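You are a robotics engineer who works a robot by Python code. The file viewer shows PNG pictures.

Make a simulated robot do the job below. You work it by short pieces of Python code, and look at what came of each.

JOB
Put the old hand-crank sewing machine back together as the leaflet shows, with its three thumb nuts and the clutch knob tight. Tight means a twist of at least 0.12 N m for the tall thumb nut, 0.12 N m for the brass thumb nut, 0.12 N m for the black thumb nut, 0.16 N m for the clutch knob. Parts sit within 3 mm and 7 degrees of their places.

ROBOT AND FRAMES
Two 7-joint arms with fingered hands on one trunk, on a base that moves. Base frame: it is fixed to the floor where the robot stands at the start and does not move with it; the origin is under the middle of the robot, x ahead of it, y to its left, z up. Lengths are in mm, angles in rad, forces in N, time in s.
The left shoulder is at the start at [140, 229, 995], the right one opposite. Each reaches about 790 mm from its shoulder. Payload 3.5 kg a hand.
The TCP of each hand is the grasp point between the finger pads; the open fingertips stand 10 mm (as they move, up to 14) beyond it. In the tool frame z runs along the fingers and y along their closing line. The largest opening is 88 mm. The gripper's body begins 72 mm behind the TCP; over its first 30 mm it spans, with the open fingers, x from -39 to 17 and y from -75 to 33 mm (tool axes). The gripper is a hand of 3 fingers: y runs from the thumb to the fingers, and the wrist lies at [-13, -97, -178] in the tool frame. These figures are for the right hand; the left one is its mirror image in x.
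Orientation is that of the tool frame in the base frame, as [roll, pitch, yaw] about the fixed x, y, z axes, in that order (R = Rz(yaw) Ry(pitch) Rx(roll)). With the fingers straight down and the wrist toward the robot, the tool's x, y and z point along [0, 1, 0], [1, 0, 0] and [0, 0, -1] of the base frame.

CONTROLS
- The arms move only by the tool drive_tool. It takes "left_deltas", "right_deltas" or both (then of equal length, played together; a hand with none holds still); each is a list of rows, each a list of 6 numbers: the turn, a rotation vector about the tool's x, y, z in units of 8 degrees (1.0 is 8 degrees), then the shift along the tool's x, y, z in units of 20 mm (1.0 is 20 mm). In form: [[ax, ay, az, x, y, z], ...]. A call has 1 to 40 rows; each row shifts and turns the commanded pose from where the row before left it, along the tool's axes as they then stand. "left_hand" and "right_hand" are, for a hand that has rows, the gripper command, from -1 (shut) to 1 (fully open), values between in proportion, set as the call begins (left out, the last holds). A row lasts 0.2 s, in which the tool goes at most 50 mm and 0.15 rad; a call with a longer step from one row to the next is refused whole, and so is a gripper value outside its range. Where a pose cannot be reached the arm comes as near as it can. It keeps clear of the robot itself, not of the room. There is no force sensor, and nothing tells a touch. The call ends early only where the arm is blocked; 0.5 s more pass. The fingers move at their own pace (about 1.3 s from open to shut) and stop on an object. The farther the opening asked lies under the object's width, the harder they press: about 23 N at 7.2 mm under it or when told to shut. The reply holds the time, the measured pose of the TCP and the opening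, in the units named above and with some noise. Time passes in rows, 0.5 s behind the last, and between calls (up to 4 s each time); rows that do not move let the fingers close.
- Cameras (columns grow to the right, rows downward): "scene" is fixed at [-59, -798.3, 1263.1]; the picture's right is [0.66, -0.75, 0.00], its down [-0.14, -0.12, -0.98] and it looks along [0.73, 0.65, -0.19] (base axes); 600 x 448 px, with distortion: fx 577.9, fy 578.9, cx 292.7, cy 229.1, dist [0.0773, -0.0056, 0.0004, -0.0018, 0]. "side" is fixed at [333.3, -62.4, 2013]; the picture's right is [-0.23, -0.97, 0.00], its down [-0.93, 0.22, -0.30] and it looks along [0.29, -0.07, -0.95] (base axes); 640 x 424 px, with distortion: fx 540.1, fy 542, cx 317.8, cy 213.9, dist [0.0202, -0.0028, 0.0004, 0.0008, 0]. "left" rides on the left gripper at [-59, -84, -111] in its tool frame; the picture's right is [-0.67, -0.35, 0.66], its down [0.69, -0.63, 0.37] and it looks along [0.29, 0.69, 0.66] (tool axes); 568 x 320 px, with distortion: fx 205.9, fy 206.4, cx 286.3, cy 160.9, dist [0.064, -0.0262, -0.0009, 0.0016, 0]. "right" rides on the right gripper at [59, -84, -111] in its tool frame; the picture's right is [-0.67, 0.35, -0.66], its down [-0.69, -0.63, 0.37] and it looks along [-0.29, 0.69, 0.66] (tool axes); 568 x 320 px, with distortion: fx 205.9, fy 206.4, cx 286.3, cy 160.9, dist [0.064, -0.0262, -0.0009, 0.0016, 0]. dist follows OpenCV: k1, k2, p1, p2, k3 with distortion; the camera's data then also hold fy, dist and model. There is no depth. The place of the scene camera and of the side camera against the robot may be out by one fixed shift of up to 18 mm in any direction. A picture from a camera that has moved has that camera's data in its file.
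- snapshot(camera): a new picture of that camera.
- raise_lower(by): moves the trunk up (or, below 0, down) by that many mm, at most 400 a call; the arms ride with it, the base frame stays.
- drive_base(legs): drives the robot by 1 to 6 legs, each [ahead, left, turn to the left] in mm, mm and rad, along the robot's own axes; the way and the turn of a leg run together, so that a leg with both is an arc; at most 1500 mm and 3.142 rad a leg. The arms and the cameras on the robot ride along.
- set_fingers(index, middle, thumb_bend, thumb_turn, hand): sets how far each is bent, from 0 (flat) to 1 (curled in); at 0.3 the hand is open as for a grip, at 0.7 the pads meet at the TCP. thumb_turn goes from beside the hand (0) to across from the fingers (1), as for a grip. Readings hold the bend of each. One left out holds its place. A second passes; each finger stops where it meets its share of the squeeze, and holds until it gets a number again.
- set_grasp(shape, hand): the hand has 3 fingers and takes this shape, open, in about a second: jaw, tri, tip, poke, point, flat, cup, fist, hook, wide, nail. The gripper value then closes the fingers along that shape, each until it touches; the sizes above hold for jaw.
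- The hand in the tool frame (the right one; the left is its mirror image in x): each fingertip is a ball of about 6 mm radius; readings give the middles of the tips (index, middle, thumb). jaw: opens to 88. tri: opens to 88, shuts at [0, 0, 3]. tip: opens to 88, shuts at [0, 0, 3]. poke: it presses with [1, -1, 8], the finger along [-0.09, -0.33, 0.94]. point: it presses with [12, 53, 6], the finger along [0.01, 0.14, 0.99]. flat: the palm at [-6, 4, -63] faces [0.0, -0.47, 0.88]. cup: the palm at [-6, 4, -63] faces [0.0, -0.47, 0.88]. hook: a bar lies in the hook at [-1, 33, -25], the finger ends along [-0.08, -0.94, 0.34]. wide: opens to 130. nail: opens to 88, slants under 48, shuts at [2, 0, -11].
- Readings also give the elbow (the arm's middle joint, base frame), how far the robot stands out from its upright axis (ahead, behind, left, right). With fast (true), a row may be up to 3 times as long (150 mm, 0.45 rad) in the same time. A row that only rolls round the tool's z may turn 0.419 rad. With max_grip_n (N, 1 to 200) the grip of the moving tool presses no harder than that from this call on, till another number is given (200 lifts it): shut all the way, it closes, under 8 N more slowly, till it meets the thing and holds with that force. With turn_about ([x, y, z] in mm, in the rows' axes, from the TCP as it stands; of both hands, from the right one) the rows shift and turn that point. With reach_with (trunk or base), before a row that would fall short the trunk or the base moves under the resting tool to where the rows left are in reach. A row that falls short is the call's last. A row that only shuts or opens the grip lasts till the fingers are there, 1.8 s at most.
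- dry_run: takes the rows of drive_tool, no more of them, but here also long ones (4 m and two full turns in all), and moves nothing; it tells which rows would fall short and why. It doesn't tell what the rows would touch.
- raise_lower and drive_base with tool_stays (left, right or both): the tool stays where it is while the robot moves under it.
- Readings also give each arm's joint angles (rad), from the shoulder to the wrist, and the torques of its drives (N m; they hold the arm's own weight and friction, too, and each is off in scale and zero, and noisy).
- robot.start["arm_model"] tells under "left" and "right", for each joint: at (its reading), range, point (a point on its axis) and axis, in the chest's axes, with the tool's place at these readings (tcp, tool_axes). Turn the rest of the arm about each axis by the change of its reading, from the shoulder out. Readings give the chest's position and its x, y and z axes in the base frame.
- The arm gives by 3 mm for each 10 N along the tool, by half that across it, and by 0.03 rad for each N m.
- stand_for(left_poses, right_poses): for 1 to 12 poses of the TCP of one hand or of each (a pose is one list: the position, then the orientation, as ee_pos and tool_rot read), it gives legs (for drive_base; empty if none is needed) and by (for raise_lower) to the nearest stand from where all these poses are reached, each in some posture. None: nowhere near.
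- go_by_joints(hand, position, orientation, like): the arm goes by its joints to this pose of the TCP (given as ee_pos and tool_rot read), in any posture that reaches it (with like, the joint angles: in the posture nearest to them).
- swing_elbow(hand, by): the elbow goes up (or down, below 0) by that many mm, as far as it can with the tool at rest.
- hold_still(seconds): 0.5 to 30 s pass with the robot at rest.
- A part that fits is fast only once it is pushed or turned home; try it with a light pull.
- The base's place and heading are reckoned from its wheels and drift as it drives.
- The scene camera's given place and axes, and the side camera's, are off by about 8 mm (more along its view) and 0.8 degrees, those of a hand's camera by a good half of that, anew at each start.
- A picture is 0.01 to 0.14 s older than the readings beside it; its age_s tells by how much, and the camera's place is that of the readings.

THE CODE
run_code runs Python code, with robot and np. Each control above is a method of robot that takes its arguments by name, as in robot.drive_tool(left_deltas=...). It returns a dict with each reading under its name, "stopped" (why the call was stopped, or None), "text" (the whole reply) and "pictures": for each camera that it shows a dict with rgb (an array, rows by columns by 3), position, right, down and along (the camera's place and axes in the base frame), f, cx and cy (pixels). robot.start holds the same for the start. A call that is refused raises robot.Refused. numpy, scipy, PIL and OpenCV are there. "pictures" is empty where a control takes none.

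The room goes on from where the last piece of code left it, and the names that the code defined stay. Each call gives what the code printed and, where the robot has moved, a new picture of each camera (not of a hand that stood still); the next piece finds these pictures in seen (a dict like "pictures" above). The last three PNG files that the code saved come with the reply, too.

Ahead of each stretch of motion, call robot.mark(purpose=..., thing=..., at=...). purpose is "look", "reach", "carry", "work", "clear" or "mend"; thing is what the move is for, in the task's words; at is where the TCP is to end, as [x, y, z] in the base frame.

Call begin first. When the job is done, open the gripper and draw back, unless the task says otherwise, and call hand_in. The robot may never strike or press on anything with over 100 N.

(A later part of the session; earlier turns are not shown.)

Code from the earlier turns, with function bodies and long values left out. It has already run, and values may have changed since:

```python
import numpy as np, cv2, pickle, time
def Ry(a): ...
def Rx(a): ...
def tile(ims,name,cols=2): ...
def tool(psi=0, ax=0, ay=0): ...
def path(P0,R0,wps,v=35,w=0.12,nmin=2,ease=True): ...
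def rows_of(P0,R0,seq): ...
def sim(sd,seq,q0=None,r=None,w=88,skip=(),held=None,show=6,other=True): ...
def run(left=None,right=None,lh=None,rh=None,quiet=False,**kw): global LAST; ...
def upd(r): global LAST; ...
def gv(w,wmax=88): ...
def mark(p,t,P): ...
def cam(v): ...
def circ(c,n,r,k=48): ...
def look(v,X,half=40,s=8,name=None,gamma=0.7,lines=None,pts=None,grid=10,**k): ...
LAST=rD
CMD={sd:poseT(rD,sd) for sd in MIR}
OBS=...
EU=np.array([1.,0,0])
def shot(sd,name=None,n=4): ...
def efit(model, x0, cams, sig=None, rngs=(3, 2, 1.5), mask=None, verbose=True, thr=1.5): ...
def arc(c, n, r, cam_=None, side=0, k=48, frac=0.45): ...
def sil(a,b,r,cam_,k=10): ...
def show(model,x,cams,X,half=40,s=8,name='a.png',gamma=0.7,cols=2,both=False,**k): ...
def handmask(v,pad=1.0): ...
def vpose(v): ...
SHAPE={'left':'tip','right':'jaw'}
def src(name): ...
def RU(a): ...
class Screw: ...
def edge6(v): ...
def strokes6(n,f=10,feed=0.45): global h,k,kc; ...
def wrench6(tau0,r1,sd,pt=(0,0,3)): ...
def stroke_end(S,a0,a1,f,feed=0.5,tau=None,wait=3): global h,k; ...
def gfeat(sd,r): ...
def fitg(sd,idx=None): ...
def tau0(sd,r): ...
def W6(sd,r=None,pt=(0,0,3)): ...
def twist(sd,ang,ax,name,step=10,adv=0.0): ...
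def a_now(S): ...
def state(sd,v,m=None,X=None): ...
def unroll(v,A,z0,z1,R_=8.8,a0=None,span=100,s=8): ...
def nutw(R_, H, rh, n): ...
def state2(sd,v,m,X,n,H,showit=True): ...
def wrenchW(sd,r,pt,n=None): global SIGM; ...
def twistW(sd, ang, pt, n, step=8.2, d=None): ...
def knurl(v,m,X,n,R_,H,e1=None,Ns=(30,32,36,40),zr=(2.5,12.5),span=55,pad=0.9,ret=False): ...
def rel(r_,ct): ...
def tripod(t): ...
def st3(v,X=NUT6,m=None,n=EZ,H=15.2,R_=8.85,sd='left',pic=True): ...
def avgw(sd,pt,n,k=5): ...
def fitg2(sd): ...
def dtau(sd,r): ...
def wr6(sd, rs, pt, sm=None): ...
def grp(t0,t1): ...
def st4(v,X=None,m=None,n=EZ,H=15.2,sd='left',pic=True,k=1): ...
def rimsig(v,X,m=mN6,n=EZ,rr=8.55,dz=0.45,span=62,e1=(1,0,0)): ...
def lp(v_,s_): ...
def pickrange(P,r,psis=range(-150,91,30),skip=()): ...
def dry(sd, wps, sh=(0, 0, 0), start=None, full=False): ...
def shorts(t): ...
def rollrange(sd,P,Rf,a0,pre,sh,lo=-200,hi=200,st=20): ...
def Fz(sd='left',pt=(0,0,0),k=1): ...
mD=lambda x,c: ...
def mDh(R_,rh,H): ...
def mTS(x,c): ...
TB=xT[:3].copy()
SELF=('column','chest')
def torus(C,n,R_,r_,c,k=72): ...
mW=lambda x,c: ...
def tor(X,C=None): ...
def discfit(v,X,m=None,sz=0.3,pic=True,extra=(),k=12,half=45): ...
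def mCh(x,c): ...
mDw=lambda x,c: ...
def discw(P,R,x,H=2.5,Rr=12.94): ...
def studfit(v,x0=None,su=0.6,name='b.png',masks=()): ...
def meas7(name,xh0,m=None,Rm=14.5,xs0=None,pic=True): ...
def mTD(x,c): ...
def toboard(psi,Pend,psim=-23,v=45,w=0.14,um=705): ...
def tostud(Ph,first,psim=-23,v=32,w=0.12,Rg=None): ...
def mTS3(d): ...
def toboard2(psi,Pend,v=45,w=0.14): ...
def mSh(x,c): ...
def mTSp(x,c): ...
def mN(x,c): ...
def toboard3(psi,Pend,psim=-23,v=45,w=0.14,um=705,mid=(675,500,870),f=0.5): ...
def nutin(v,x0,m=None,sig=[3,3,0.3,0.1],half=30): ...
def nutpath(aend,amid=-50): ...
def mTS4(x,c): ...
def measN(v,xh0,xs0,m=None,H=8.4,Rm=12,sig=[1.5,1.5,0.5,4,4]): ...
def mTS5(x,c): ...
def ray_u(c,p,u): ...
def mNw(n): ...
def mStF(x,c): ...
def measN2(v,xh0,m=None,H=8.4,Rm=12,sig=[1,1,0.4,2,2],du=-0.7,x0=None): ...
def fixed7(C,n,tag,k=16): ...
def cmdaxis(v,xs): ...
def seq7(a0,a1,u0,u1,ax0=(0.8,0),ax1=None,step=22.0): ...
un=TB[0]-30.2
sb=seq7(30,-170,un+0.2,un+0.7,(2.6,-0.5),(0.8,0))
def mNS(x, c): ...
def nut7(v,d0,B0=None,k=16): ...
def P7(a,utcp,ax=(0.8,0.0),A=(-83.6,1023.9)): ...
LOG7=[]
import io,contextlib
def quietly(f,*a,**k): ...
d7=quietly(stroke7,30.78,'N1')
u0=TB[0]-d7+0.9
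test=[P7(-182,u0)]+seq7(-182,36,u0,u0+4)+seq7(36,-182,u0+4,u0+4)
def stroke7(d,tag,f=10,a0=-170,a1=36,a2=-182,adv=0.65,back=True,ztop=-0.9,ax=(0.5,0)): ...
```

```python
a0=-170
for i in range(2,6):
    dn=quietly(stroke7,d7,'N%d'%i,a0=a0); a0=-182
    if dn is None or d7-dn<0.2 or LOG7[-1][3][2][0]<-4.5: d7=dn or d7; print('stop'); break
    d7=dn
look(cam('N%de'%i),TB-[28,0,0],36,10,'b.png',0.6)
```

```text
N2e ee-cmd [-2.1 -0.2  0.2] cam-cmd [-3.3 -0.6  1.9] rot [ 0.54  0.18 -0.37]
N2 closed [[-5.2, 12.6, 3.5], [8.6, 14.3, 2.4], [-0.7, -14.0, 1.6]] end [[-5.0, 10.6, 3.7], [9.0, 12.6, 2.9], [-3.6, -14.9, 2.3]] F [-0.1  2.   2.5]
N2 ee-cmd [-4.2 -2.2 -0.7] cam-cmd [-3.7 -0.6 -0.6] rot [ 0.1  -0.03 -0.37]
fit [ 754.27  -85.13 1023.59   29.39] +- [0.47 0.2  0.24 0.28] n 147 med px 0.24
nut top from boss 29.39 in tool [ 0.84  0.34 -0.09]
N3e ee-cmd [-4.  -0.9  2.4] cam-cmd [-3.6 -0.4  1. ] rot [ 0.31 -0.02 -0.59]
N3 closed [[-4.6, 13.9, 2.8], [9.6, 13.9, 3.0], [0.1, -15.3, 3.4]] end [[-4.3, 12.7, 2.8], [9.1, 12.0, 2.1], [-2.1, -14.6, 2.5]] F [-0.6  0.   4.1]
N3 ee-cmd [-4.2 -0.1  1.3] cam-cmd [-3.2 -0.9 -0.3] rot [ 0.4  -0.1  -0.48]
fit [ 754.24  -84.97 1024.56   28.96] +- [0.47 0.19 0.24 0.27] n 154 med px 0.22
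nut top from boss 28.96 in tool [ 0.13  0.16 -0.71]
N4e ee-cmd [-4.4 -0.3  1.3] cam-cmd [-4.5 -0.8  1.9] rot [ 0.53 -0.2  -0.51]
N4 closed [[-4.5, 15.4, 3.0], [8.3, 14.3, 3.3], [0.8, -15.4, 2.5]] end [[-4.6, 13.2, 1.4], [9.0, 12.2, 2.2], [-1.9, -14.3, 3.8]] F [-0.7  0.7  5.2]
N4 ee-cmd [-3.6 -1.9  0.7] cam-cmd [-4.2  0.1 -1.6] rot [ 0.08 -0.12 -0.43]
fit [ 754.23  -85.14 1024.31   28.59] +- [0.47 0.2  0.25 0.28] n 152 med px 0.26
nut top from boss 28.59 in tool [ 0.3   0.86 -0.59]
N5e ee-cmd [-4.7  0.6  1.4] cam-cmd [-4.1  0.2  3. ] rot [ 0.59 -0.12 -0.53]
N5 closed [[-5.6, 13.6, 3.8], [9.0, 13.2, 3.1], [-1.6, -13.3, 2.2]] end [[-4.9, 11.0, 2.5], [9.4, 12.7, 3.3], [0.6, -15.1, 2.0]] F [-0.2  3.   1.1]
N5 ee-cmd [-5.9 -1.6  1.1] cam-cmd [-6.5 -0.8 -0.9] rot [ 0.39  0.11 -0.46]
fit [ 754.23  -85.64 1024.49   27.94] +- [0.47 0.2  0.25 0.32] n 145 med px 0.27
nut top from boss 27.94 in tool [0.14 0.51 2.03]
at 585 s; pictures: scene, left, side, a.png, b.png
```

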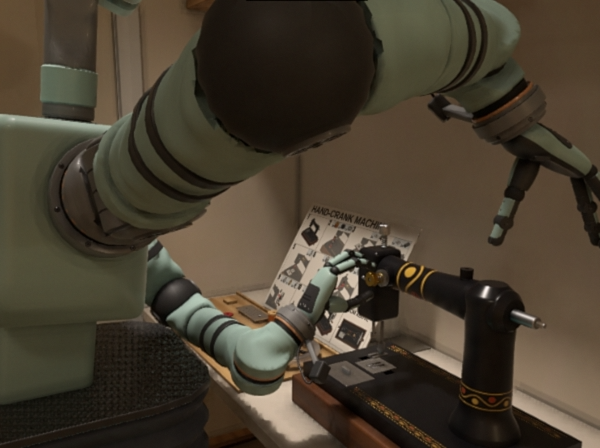

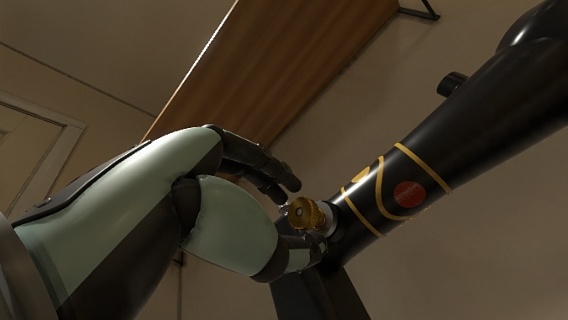

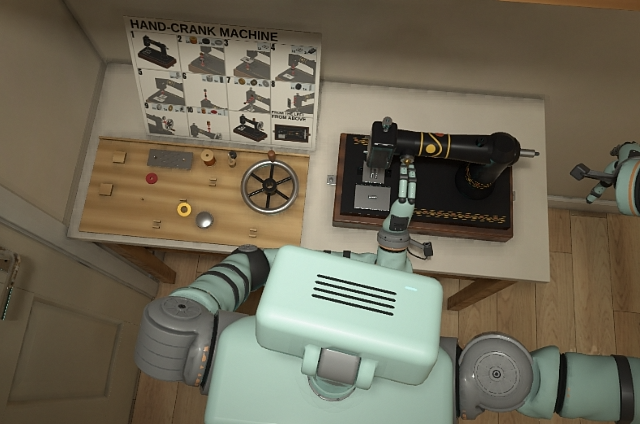

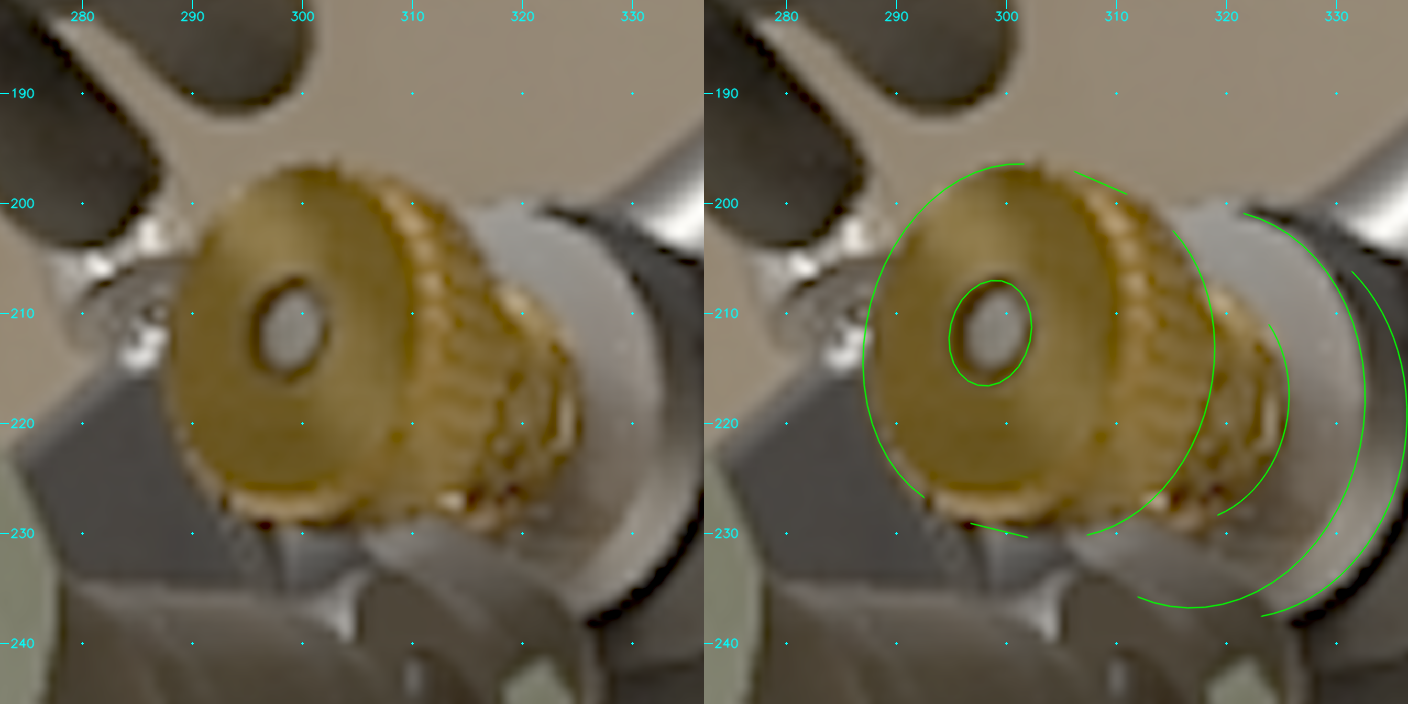

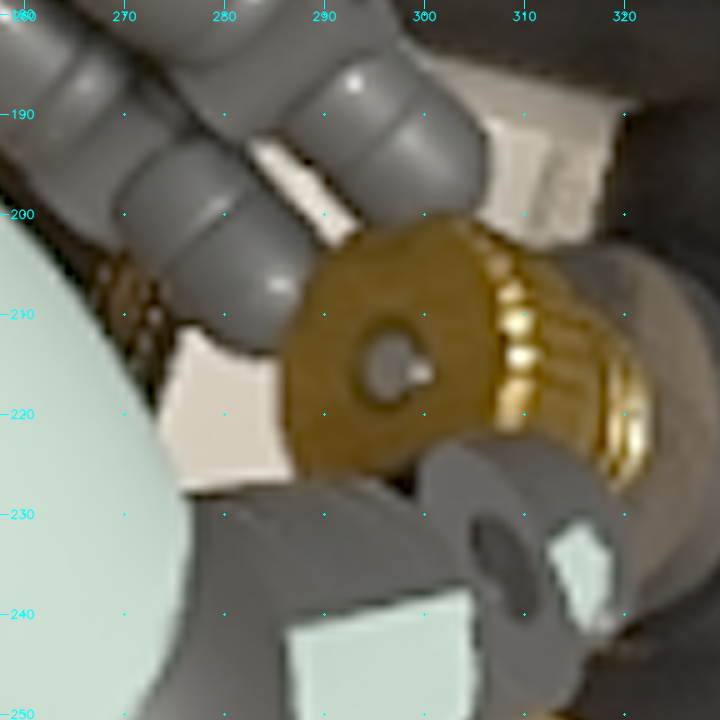

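```python
BU=[2.8]
def P7(a,utcp,ax=(0.8,0.0),A=(-83.6,1023.9)):
    R=RU(a); dv=np.interp(a,[-170,-30],[-0.5,0.1])
    return np.array([utcp+BU[0]+np.interp(a,[-170,-30],[0,-0.8]),A[0]+dv,A[1]])-R@np.array([ax[0],ax[1],0]),R
def stroke7(d,tag,t,f=10,a0=-182,a1=36,a2=-182,adv=0.57,back=True,ztop=-0.9,ax=(0.5,0)):
    u0=TB[0]-d-ztop; e=t[2]-ztop; pre=[]
    if abs(e)>1.0: BU[0]+=0.8*e; pre=[P7(a0,u0,ax)]
    if pre: run(left=pre,quiet=True)
    r=run(left=[CMD['left']],lh=-1,max_grip_n=f,quiet=True); t0=r['left_fingertips']
    r=run(left=seq7(a0,a1,u0,u0+adv+0.4,ax),quiet=True); t1=r['left_fingertips']; F=Fz()
    shot('left',tag+'e',6); print(tag,'closed',t0,'end',t1,'F',F)
    if r['stopped']: return None
    if back:
        r=run(left=[CMD['left']]+seq7(a1,a2,u0+adv+0.4,u0+adv,ax),lh=gv(31),max_grip_n=30,quiet=True)
        x,t=nut7(tag,d-adv); LOG7.append((tag,x[3],t0,t1)); return x[3],t
t7=np.array([0.14,0.51,2.03])
for i in range(6,8):
    dn,t7=quietly(stroke7,d7,'N%d'%i,t7)
    if d7-dn<0.2 or LOG7[-1][3][2][0]<-4.5: d7=dn; print('stop'); break
    d7=dn
look(cam('N%de'%i),TB-[28,0,0],36,10,'b.png',0.6)
```

```text
N6e ee-cmd [-4.8  0.5  2.1] cam-cmd [-6.3 -0.4  0.2] rot [ 0.36 -0.11 -0.25]
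N6 closed [[-4.7, 13.7, 3.2], [8.9, 12.9, 3.1], [-0.5, -14.9, 1.8]] end [[-5.1, 11.9, 2.5], [9.1, 12.3, 2.3], [-2.2, -14.9, 3.5]] F [-0.9  0.9  3.9]
N6 ee-cmd [-4.4 -0.1 -0.7] cam-cmd [-4.5 -1.5 -1. ] rot [ 0.07 -0.03 -0.39]
fit [ 754.33  -85.51 1023.67   27.3 ] +- [0.46 0.2  0.25 0.32] n 151 med px 0.26
nut top from boss 27.30 in tool [-0.14  0.61 -1.93]
N7e ee-cmd [-3.6  3.4 -0.1] cam-cmd [-4.6  3.9  0.5] rot [ 0.46  0.23 -0.35]
N7 closed [[-5.1, 14.4, 3.9], [9.0, 12.4, 2.6], [-0.9, -14.5, 2.5]] end [[-5.1, 7.1, 3.1], [9.1, 9.9, 2.6], [-9.4, -1.3, -1.1]] F [ 0.5 11.1 -0.3]
N7 ee-cmd [-5.1 -0.6  0.2] cam-cmd [-4.7 -0.5 -0.3] rot [ 0.19 -0.09 -0.59]
fit [ 754.17  -85.   1024.39   26.99] +- [0.47 0.2  0.26 0.34] n 144 med px 0.29
nut top from boss 26.99 in tool [ 0.11  0.55 -1.12]
stop
at 601 s; pictures: scene, left, side, a.png, b.png
```

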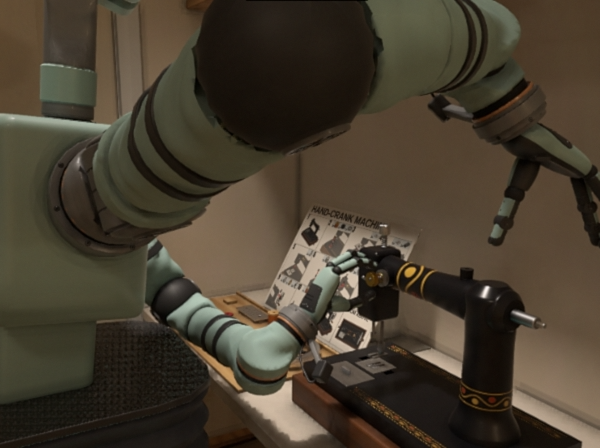

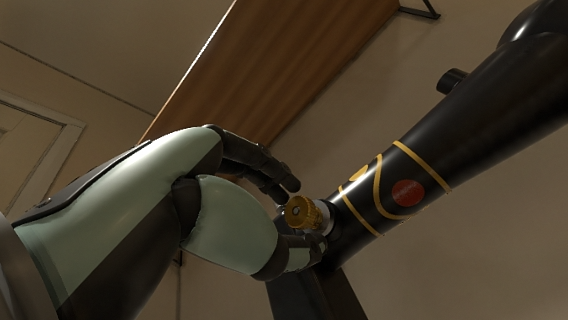

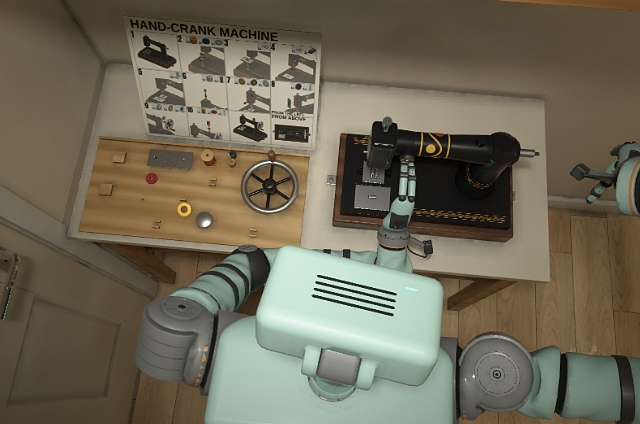

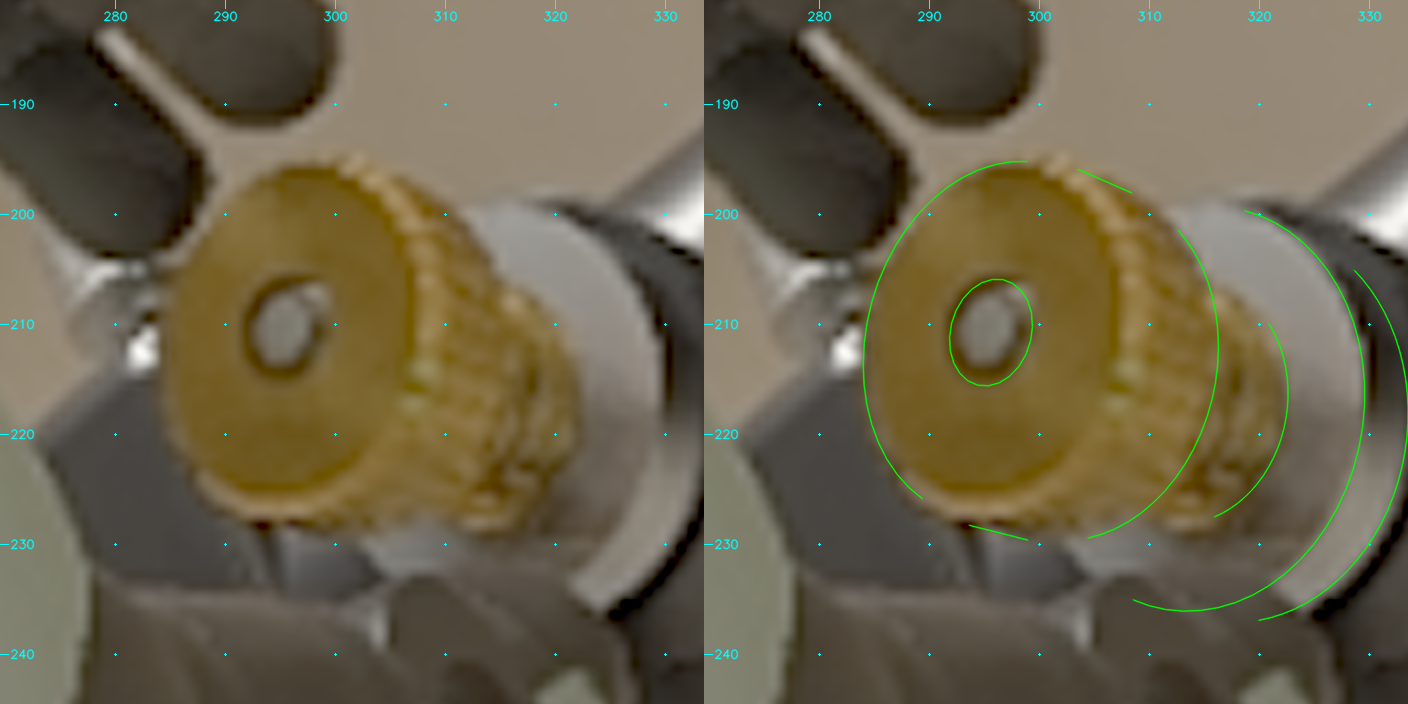

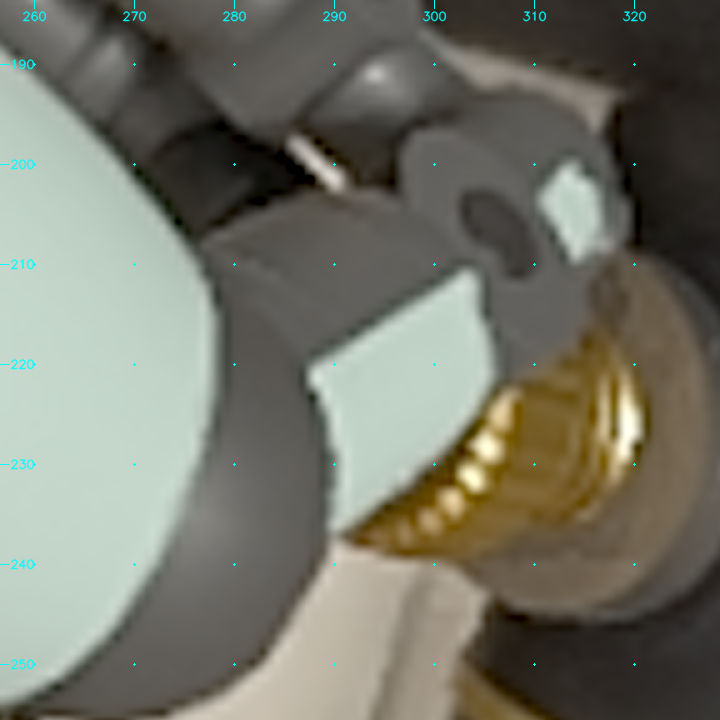

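```python
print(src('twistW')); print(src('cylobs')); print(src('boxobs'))
def ucyl(u0,u1,v,z,r):
    def f(X):
        a=np.maximum(u0-X[:,0],X[:,0]-u1); b=np.hypot(X[:,1]-v,X[:,2]-z)-r
        return np.where((a>0)|(b>0),np.hypot(np.maximum(a,0),np.maximum(b,0)),np.maximum(a,b))
    return f
OBS['tens']=ucyl(749,770,-85.4,1024.5,15); OBS['tspr']=ucyl(736,749,-85.4,1024.5,7.75); OBS['bnut']=ucyl(727.7,736,-85.4,1024.5,10.9)
NC=np.array([731.9,-85.4,1024.4])
def RL7(phi,beta): return Rx(phi)@tool(-90)@Ry(beta)
print(RL7(0,0).round(2),RL7(0,30).round(2))
SHAPE['left']='tip'
for beta in (0,20,35,50):
  for p0,p1 in ((-45,-5),(-20,20),(0,40),(20,60)):
    sq=[(NC-RL7(p,beta)@np.array([-0.7,0,-1.5]),RL7(p,beta)) for p in np.linspace(p0,p1,5)]
    q,wo,Q=sim('left',sq,q0=[1.2,0.4,-1.2,1.5,1.5,-1.5,0],w=24,skip=list(SELF)+['bnut'],show=0)
    print(beta,p0,p1,np.round(Q[0],1),np.round(Q[-1],1),[(k,round(x[0])) for k,x in sorted(wo.items(),key=lambda kv:kv[1][0])[:4]])
SHAPE['left']='jaw'
```

```text
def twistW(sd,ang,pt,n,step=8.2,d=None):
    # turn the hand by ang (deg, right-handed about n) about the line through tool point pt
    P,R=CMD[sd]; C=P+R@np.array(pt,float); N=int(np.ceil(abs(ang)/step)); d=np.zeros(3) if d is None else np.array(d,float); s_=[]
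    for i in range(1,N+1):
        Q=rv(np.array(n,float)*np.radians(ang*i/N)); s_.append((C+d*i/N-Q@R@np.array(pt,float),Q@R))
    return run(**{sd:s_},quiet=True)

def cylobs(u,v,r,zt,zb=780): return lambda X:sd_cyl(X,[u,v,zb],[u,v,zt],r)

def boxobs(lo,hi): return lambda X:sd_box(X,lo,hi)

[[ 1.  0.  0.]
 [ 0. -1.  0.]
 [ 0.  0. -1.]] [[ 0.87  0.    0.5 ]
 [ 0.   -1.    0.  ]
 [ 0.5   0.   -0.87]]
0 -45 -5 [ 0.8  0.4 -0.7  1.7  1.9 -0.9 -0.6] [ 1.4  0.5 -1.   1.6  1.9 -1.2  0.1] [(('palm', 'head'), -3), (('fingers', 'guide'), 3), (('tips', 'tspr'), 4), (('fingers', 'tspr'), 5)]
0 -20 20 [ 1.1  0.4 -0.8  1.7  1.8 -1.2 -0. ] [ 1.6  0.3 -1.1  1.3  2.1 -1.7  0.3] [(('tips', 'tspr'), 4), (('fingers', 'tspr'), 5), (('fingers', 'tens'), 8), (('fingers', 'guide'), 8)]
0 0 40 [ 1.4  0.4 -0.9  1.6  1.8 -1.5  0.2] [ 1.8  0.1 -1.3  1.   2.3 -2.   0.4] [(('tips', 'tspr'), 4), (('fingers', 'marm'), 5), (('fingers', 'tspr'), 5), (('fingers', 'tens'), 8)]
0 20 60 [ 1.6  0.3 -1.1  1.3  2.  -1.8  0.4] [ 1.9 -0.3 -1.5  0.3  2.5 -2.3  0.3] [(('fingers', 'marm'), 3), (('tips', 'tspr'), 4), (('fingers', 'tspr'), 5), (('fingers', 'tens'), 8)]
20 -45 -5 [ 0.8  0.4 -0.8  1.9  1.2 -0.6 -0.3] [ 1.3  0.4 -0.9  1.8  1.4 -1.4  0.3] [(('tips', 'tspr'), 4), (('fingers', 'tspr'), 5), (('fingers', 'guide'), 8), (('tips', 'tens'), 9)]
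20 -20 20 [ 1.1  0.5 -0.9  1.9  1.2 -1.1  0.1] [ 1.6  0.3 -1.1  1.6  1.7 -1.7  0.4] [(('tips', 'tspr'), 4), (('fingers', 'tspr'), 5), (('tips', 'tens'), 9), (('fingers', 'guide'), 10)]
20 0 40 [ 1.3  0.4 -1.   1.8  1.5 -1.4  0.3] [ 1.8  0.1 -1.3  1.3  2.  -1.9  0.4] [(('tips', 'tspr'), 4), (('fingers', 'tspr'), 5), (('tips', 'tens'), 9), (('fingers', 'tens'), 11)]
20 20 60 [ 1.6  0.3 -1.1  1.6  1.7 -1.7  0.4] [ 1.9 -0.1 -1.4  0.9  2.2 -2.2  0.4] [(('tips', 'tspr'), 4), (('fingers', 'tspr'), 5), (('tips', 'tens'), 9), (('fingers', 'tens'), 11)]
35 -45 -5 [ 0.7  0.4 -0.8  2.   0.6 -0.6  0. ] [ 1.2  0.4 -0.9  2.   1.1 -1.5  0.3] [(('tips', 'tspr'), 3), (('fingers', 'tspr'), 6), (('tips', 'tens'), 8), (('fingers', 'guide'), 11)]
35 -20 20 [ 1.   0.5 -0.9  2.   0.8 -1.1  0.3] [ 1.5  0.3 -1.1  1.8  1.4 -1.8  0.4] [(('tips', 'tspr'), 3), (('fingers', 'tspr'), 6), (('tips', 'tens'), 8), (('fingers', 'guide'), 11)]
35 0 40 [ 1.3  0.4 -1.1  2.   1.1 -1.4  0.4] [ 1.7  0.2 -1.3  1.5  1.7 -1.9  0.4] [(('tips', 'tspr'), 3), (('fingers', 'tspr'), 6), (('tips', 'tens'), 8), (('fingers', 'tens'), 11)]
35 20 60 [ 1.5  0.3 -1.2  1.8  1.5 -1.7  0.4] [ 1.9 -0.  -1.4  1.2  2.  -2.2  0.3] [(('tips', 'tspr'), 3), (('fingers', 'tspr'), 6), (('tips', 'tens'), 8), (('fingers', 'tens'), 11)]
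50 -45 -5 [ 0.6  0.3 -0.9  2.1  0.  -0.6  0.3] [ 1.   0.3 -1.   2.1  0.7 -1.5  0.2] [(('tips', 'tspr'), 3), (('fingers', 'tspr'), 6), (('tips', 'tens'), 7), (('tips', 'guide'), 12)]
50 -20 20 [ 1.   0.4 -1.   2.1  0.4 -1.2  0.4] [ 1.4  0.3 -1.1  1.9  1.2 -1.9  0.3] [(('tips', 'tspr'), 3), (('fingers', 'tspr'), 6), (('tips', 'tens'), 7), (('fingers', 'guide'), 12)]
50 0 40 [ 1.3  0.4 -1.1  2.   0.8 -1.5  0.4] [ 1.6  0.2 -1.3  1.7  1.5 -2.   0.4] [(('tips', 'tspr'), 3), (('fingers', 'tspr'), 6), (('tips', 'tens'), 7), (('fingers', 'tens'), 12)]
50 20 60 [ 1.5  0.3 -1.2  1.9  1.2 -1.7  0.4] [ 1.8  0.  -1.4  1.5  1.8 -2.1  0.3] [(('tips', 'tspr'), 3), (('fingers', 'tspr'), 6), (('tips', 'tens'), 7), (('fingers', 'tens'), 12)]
at 601 s; pictures: none, as the robot has not moved
```

```python
P,R=CMD['left']
Rp=RL7(-12,25); Pp=NC-Rp@np.array([-0.7,0,-1.5])
mark('reach','brass thumb nut',Pp)
s1=seq7(-182,-102,TB[0]-27+1,703,(0.5,0))
bias=np.array([3.5,1.5,-0.5])
wps=[(NC+bias-RL7(-12,65)@np.array([0,0,29.]),RL7(-12,65)),(NC+bias-RL7(-12,38)@np.array([0,0,26.]),RL7(-12,38)),(NC+bias-Rp@np.array([-0.7,0,16.]),Rp)]
s2=path(*s1[-1],wps,v=20,w=0.135)
s3=[(Pp+bias,Rp)]+[(NC+bias-RL7(p,25)@np.array([-0.7,0,-1.5]),RL7(p,25)) for p in (0,12,24,36)]
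q,wo,Q=sim('left',[(P_-bias,R_) for P_,R_ in s1],w=31,skip=list(SELF),show=4)
SHAPE['left']='tip'; sim('left',[(s1[-1][0]-bias,s1[-1][1])],q0=q,w=88,skip=list(SELF),show=4); sim('left',[(P_-bias,R_) for P_,R_ in s2],q0=q,w=60,skip=list(SELF),show=4); SHAPE['left']='jaw'
t=robot.dry_run(left_deltas=rows_of(*CMD['left'],s1+s2+s3))['text'].split('\n')[0]; print(len(s1),len(s2),t)
```

```text
left 5 rows ikerr 0.2 q [ 1.08  0.32 -1.51  2.06 -0.27 -1.6   0.65] elbow [ 616.  284. 1027.] | tips/bnut 3@0, fingers/bnut 6@0, tips/tspr 9@0, fingers/tspr 14@0
left 1 rows ikerr 0.0 q [ 1.08  0.32 -1.51  2.06 -0.27 -1.6   0.65] elbow [ 616.  284. 1027.] | tips/guide 29@0, fingers/guide 35@0, tips/bnut 38@0, fingers/bnut 40@0
left 10 rows ikerr 0.0 q [ 1.3   0.54 -1.02  1.98  1.21 -1.15  0.36] elbow [ 652.  327. 1118.] | tips/guide 11@9, fingers/guide 17@9, tips/bnut 20@9, fingers/bnut 22@9
5 10 every row is in reach
at 601 s; pictures: scene, side
```

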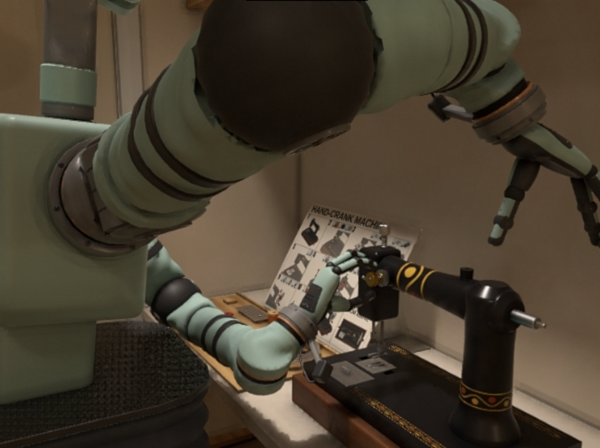

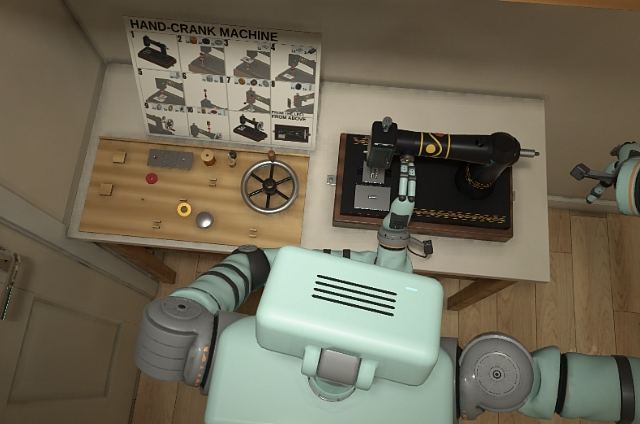

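```python
r=run(left=s1,quiet=True)
r=upd(robot.set_grasp(shape='tip',hand='left')); SHAPE['left']='tip'
r=run(left=s2,lh=gv(33),max_grip_n=30); print(LAST['left_fingertips'])
def nut7b(v,B0,k=16,half=36):
    shot('left',v,k); c=cam(v); c['mask']=handmask(v,0.9)
    x=efit(mNS,[*B0,27.0],[c],[1.5,1.5,1.0,0.2],(3,2,1.5),thr=0.8)
    P,R=vpose(v); t=R.T@(x[:3]-[x[3]-4.2,0,0]-P); print('nut centre in tool',t.round(2)); show(mNS,x,[c],x[:3]-[20,0,0],half,350/half,'a.png',0.5,both=True); return x,t
x7,t7=nut7b('N8',[754.5,-85.3,1024.3])
```

```text
Traceback (most recent call last):
  File "code416", line 1, in <module>
    r=run(left=s1,quiet=True)
Refused: row 1 steps farther than a row can; nothing moved
at 601 s; pictures: scene, side
```

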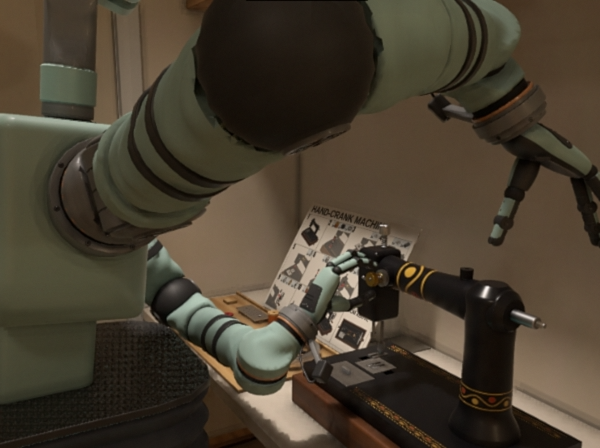

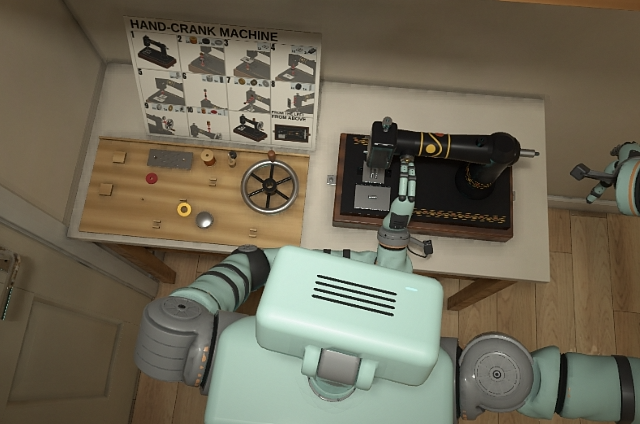

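```python
P,R=CMD['left']
s1=path(P,R,[P7(-150,703,(0.5,0))],v=10,w=0.14)
wps=[(NC+bias-RL7(-25,72)@np.array([0,0,29.]),RL7(-25,72)),(NC+bias-RL7(-12,40)@np.array([0,0,26.]),RL7(-12,40)),(NC+bias-Rp@np.array([-0.7,0,16.]),Rp)]
s2=path(*s1[-1],wps,v=20,w=0.138)
q,wo,Q=sim('left',[(P_-bias,R_) for P_,R_ in s1],w=31,skip=list(SELF),show=4)
SHAPE['left']='tip'; sim('left',[(s1[-1][0]-bias,s1[-1][1])],q0=q,w=88,skip=list(SELF),show=4); q2,wo2,Q=sim('left',[(P_-bias,R_) for P_,R_ in s2],q0=q,w=60,skip=list(SELF),show=4); SHAPE['left']='jaw'
t=robot.dry_run(left_deltas=rows_of(*CMD['left'],s1+s2+s3))['text'].split('\n')[0]; print(len(s1),len(s2),t)
def nut7b(v,B0,k=16,half=36):
    shot('left',v,k); c=cam(v); c['mask']=handmask(v,0.9)
    x=efit(mNS,[*B0,27.0],[c],[1.5,1.5,1.0,0.2],(3,2,1.5),thr=0.8)
    P,R=vpose(v); t=R.T@(x[:3]-[x[3]-4.2,0,0]-P); print('nut centre in tool',t.round(2)); show(mNS,x,[c],x[:3]-[20,0,0],half,350/half,'a.png',0.5,both=True); return x,t
if 'every row' in t and min(x[0] for x in wo2.values())>5:
    r=run(left=s1,quiet=True)
    r=upd(robot.set_grasp(shape='tip',hand='left')); SHAPE['left']='tip'
    r=run(left=s2,lh=gv(33),max_grip_n=30); print(LAST['left_fingertips'])
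    x7,t7=nut7b('N8',[754.5,-85.3,1024.3])
```

```text
left 6 rows ikerr 0.1 q [ 0.85  0.17 -1.46  1.77 -0.88 -1.7   1.54] elbow [562. 258. 963.] | tips/bnut 4@0, fingers/bnut 6@0, tips/tspr 8@0, fingers/tspr 13@0
left 1 rows ikerr 0.1 q [ 0.85  0.17 -1.46  1.77 -0.88 -1.7   1.54] elbow [562. 258. 963.] | tips/bnut 37@0, fingers/bnut 39@0, tips/guide 43@0, tips/head 44@0
left 13 rows ikerr 0.0 q [ 1.47  0.63 -1.21  1.99  1.16 -0.96  0.47] elbow [ 660.  334. 1171.] | tips/guide 11@12, fingers/guide 17@12, tips/bnut 20@12, fingers/bnut 22@12
6 13 every row is in reach
NOTE ["left joints allow a turn about the tool's z of: [3.316, -0.698]"]
NOTE ["left joints allow a turn about the tool's z of: [4.363, -1.92]"]
left P [ 724.8  -82.4 1038.3] err [-4.5 -1.6 -0.1] rot [ 0.2 -0.3 -0.4] w 32.2 q [ 1.48  0.62 -1.22  2.    1.16 -0.97  0.48] elb [ 663.  334. 1173.] stop None
[[0.6, 22.0, 3.1], [7.3, -3.7, -39.4], [0.2, -23.4, 3.6]]
N8 ee-cmd [-4.5 -1.6 -0.1] cam-cmd [-3.9 -1.  -1.2] rot [ 0.35 -0.1  -0.55]
fit [ 754.75  -84.88 1024.73   27.  ] +- [0.65 0.59 0.47 0.2 ] n 82 med px 0.13
nut centre in tool [ 0.6   0.   14.93]
at 607 s; pictures: scene, left, side, a.png
```

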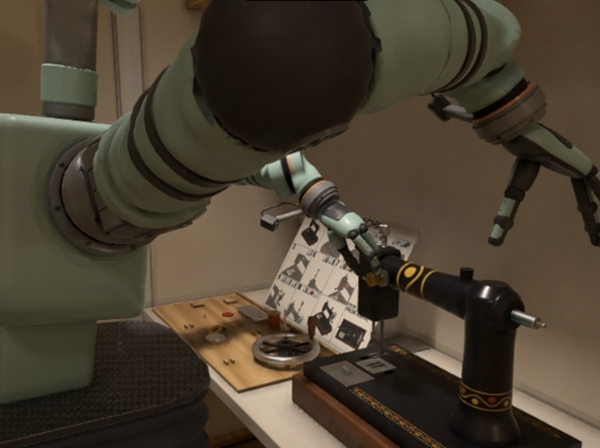

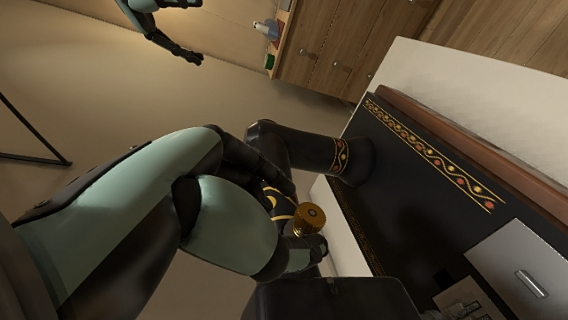

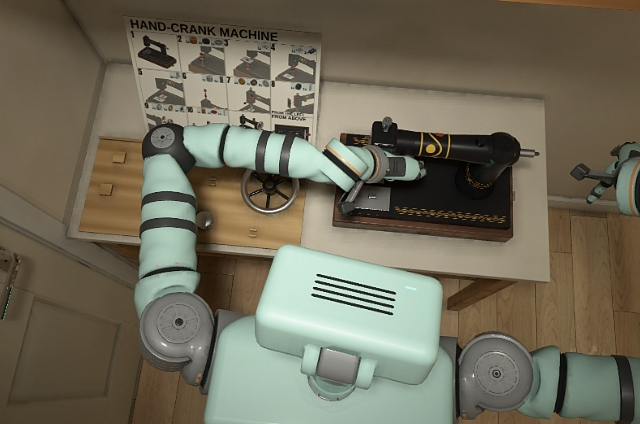

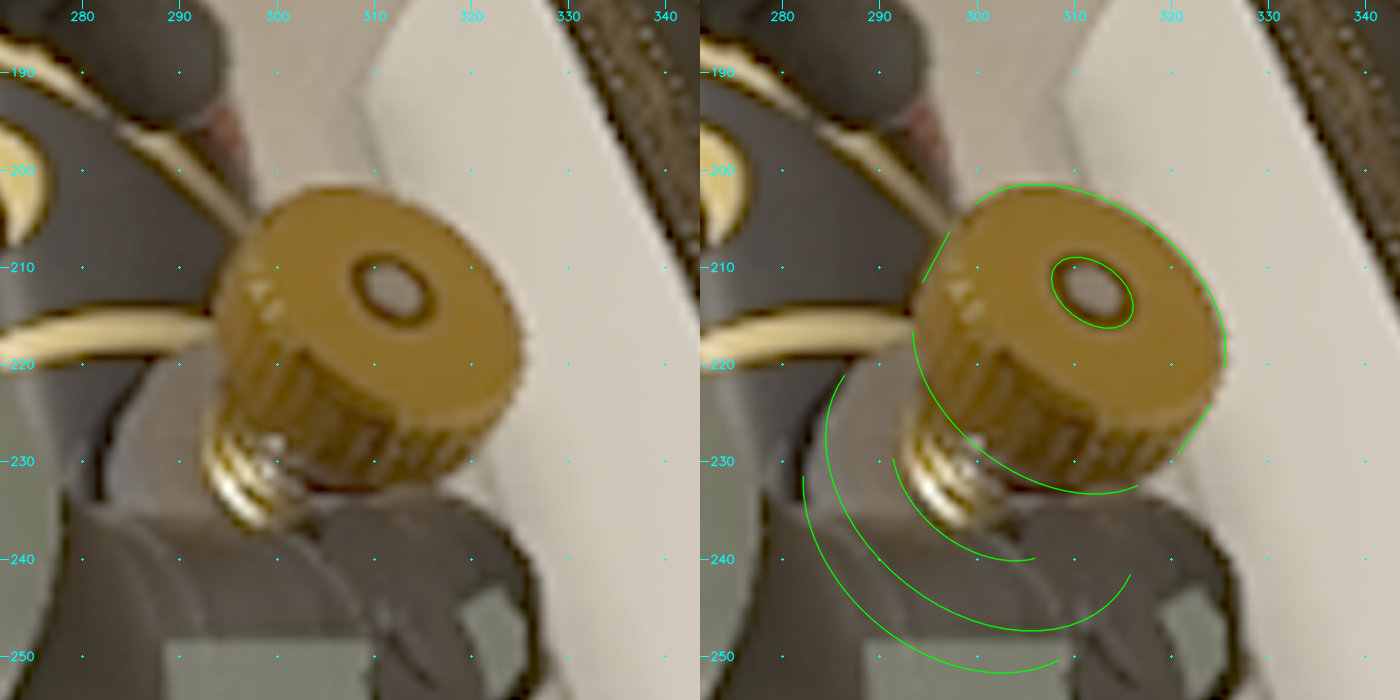

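```python
P,R=CMD['left']; Pv,Rv=vpose('N8')
tgt=np.array([1.2,-0.4,-0.8]); d=Rv@(t7-tgt)
r=run(left=[(P+d*f,R) for f in (0.3,0.7,0.93,1)],quiet=True)
x7,t7=nut7b('N9',x7[:3])
F0=Fz(); print(F0)
```

```text
NOTE ["left joints allow a turn about the tool's z of: [4.363, -1.745]"]
N9 ee-cmd [-4.  -1.6 -1.2] cam-cmd [-3.7 -0.5 -1.3] rot [ 0.29 -0.1  -0.41]
fit [ 754.68  -84.99 1024.61   27.  ] +- [0.66 0.59 0.4  0.2 ] n 71 med px 0.12
nut centre in tool [ 1.    0.06 -1.32]
[-0.2  0.7  0.4]
at 608 s; pictures: scene, left, side, a.png
```

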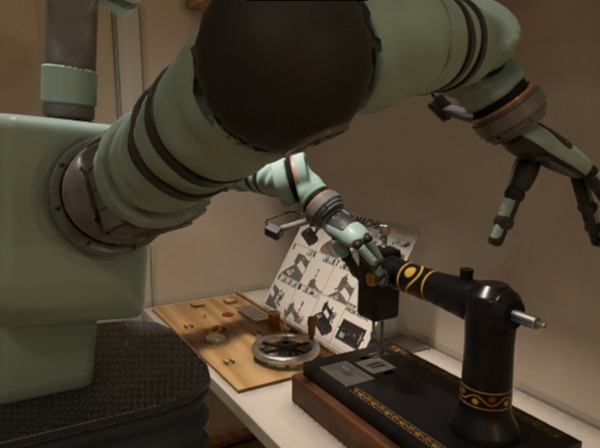

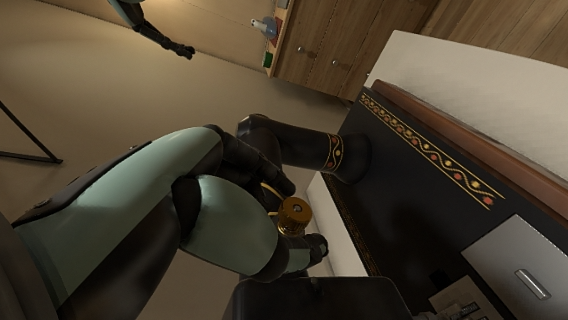

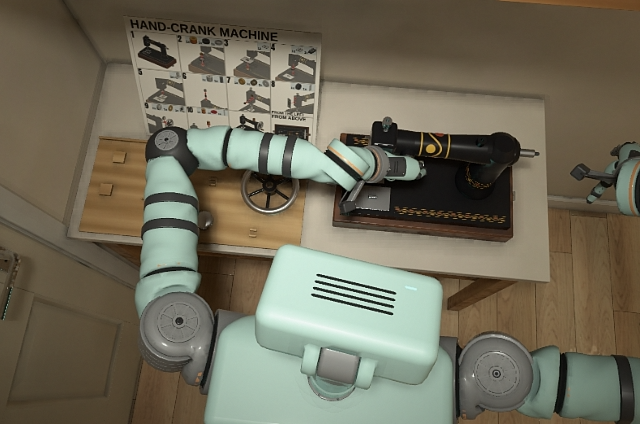

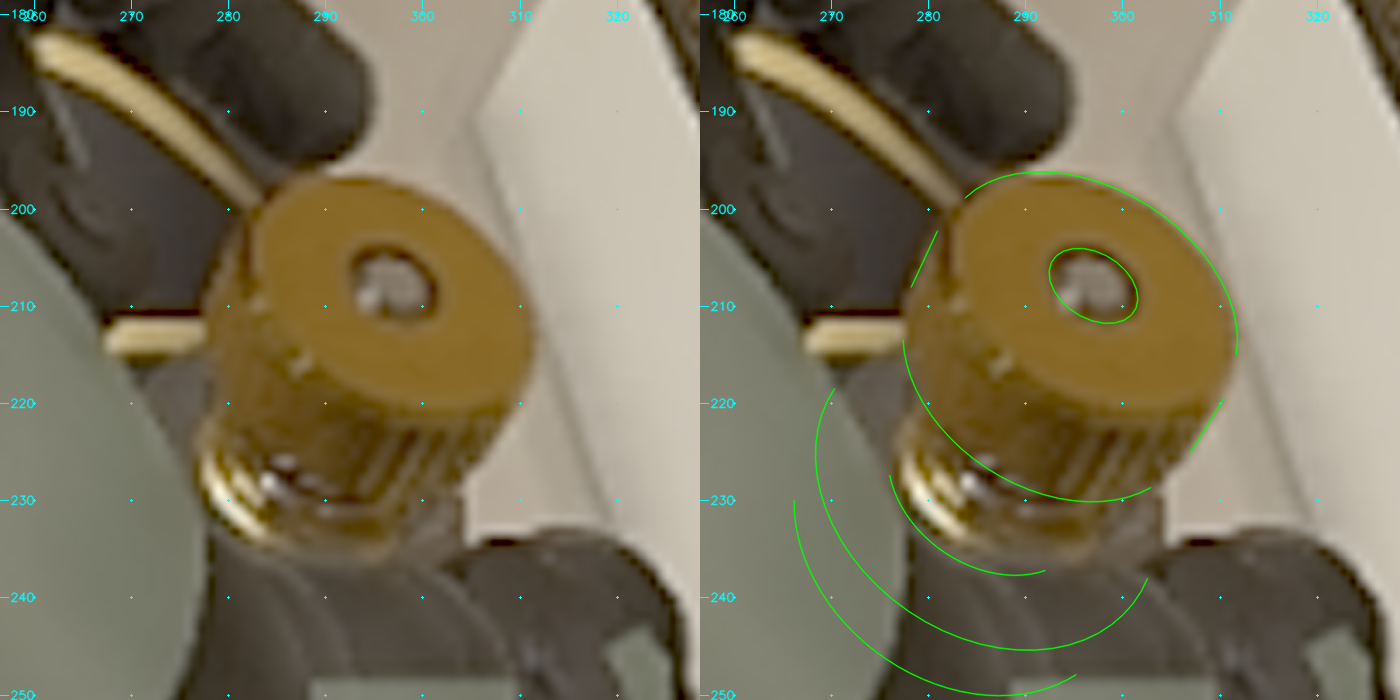

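```python
mark('work','brass thumb nut',NC)
r=run(left=[CMD['left']]*5,lh=-1,max_grip_n=200,quiet=True); print(r['left_fingertips'],r['left_width'],Fz())
x7,t7=nut7b('N10',x7[:3]); ims=[look(cam('N10'),NC,30,12,None,0.5)]
pt=[1.0,0,-1.3]
for i,ang in enumerate((16,16)):
    r=twistW('left',ang,pt,EU); print(r['left_fingertips'],r['left_width'],Fz(),r['stopped'])
    x7,t7=nut7b('N%d'%(11+i),x7[:3]); ims.append(look(cam('N%d'%(11+i)),NC,30,12,None,0.5))
tile([cv2.resize(i,(640,640)) for i in ims],'b.png',3)
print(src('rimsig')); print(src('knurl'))
```

```text
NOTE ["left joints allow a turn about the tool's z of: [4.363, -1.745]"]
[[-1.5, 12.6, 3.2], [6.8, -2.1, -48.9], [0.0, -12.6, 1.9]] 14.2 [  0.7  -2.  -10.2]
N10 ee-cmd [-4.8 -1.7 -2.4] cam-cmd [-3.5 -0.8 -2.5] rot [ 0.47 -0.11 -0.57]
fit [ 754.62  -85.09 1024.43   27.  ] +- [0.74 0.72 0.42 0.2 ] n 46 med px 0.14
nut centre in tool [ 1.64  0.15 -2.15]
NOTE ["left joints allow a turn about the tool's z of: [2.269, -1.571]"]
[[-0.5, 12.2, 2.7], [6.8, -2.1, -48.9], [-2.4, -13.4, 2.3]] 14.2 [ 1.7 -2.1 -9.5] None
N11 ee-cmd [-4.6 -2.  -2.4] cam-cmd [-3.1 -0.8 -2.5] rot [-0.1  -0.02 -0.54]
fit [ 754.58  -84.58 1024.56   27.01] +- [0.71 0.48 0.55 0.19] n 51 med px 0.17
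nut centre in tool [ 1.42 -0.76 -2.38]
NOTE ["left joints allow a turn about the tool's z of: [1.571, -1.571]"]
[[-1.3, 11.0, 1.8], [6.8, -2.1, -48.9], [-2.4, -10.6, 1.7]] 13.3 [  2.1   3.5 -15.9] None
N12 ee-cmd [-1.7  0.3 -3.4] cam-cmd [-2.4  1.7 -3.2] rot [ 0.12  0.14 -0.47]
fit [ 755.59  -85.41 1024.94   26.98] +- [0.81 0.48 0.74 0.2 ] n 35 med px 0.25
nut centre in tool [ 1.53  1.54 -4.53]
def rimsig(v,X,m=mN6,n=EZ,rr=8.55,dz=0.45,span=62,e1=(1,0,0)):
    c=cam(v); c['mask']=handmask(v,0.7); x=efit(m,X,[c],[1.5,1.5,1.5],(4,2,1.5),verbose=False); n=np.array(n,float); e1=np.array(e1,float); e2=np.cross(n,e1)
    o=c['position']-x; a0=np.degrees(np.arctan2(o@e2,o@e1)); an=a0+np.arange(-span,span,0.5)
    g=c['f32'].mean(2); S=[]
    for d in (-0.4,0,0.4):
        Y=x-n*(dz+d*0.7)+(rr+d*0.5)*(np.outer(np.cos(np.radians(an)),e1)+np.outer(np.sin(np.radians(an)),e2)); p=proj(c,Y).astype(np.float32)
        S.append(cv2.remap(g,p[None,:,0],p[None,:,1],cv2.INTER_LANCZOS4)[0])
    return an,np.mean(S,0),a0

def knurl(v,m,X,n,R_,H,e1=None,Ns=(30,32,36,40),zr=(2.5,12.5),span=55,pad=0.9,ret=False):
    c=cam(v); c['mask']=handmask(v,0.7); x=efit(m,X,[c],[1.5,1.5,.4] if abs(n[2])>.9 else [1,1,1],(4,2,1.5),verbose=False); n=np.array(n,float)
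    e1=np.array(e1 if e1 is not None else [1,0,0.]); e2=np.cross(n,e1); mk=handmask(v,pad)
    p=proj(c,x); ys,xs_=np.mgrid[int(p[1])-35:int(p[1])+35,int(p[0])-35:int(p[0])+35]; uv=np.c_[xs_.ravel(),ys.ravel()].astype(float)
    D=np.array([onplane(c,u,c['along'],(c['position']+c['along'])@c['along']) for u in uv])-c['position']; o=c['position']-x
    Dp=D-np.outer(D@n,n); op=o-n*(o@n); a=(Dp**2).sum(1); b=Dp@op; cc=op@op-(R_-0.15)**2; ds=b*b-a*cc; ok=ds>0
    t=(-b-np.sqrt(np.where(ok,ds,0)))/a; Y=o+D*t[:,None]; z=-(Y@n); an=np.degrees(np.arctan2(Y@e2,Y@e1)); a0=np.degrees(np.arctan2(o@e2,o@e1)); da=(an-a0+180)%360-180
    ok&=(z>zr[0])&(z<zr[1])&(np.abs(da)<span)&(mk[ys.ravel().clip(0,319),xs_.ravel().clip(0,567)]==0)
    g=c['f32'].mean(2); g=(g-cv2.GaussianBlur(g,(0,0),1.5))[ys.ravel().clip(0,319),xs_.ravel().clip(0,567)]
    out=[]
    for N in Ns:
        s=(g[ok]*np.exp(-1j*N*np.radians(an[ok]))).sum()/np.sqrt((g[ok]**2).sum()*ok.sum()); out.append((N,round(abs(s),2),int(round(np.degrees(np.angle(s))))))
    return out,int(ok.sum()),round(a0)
at 612 s; pictures: scene, left, side, a.png, b.png
```

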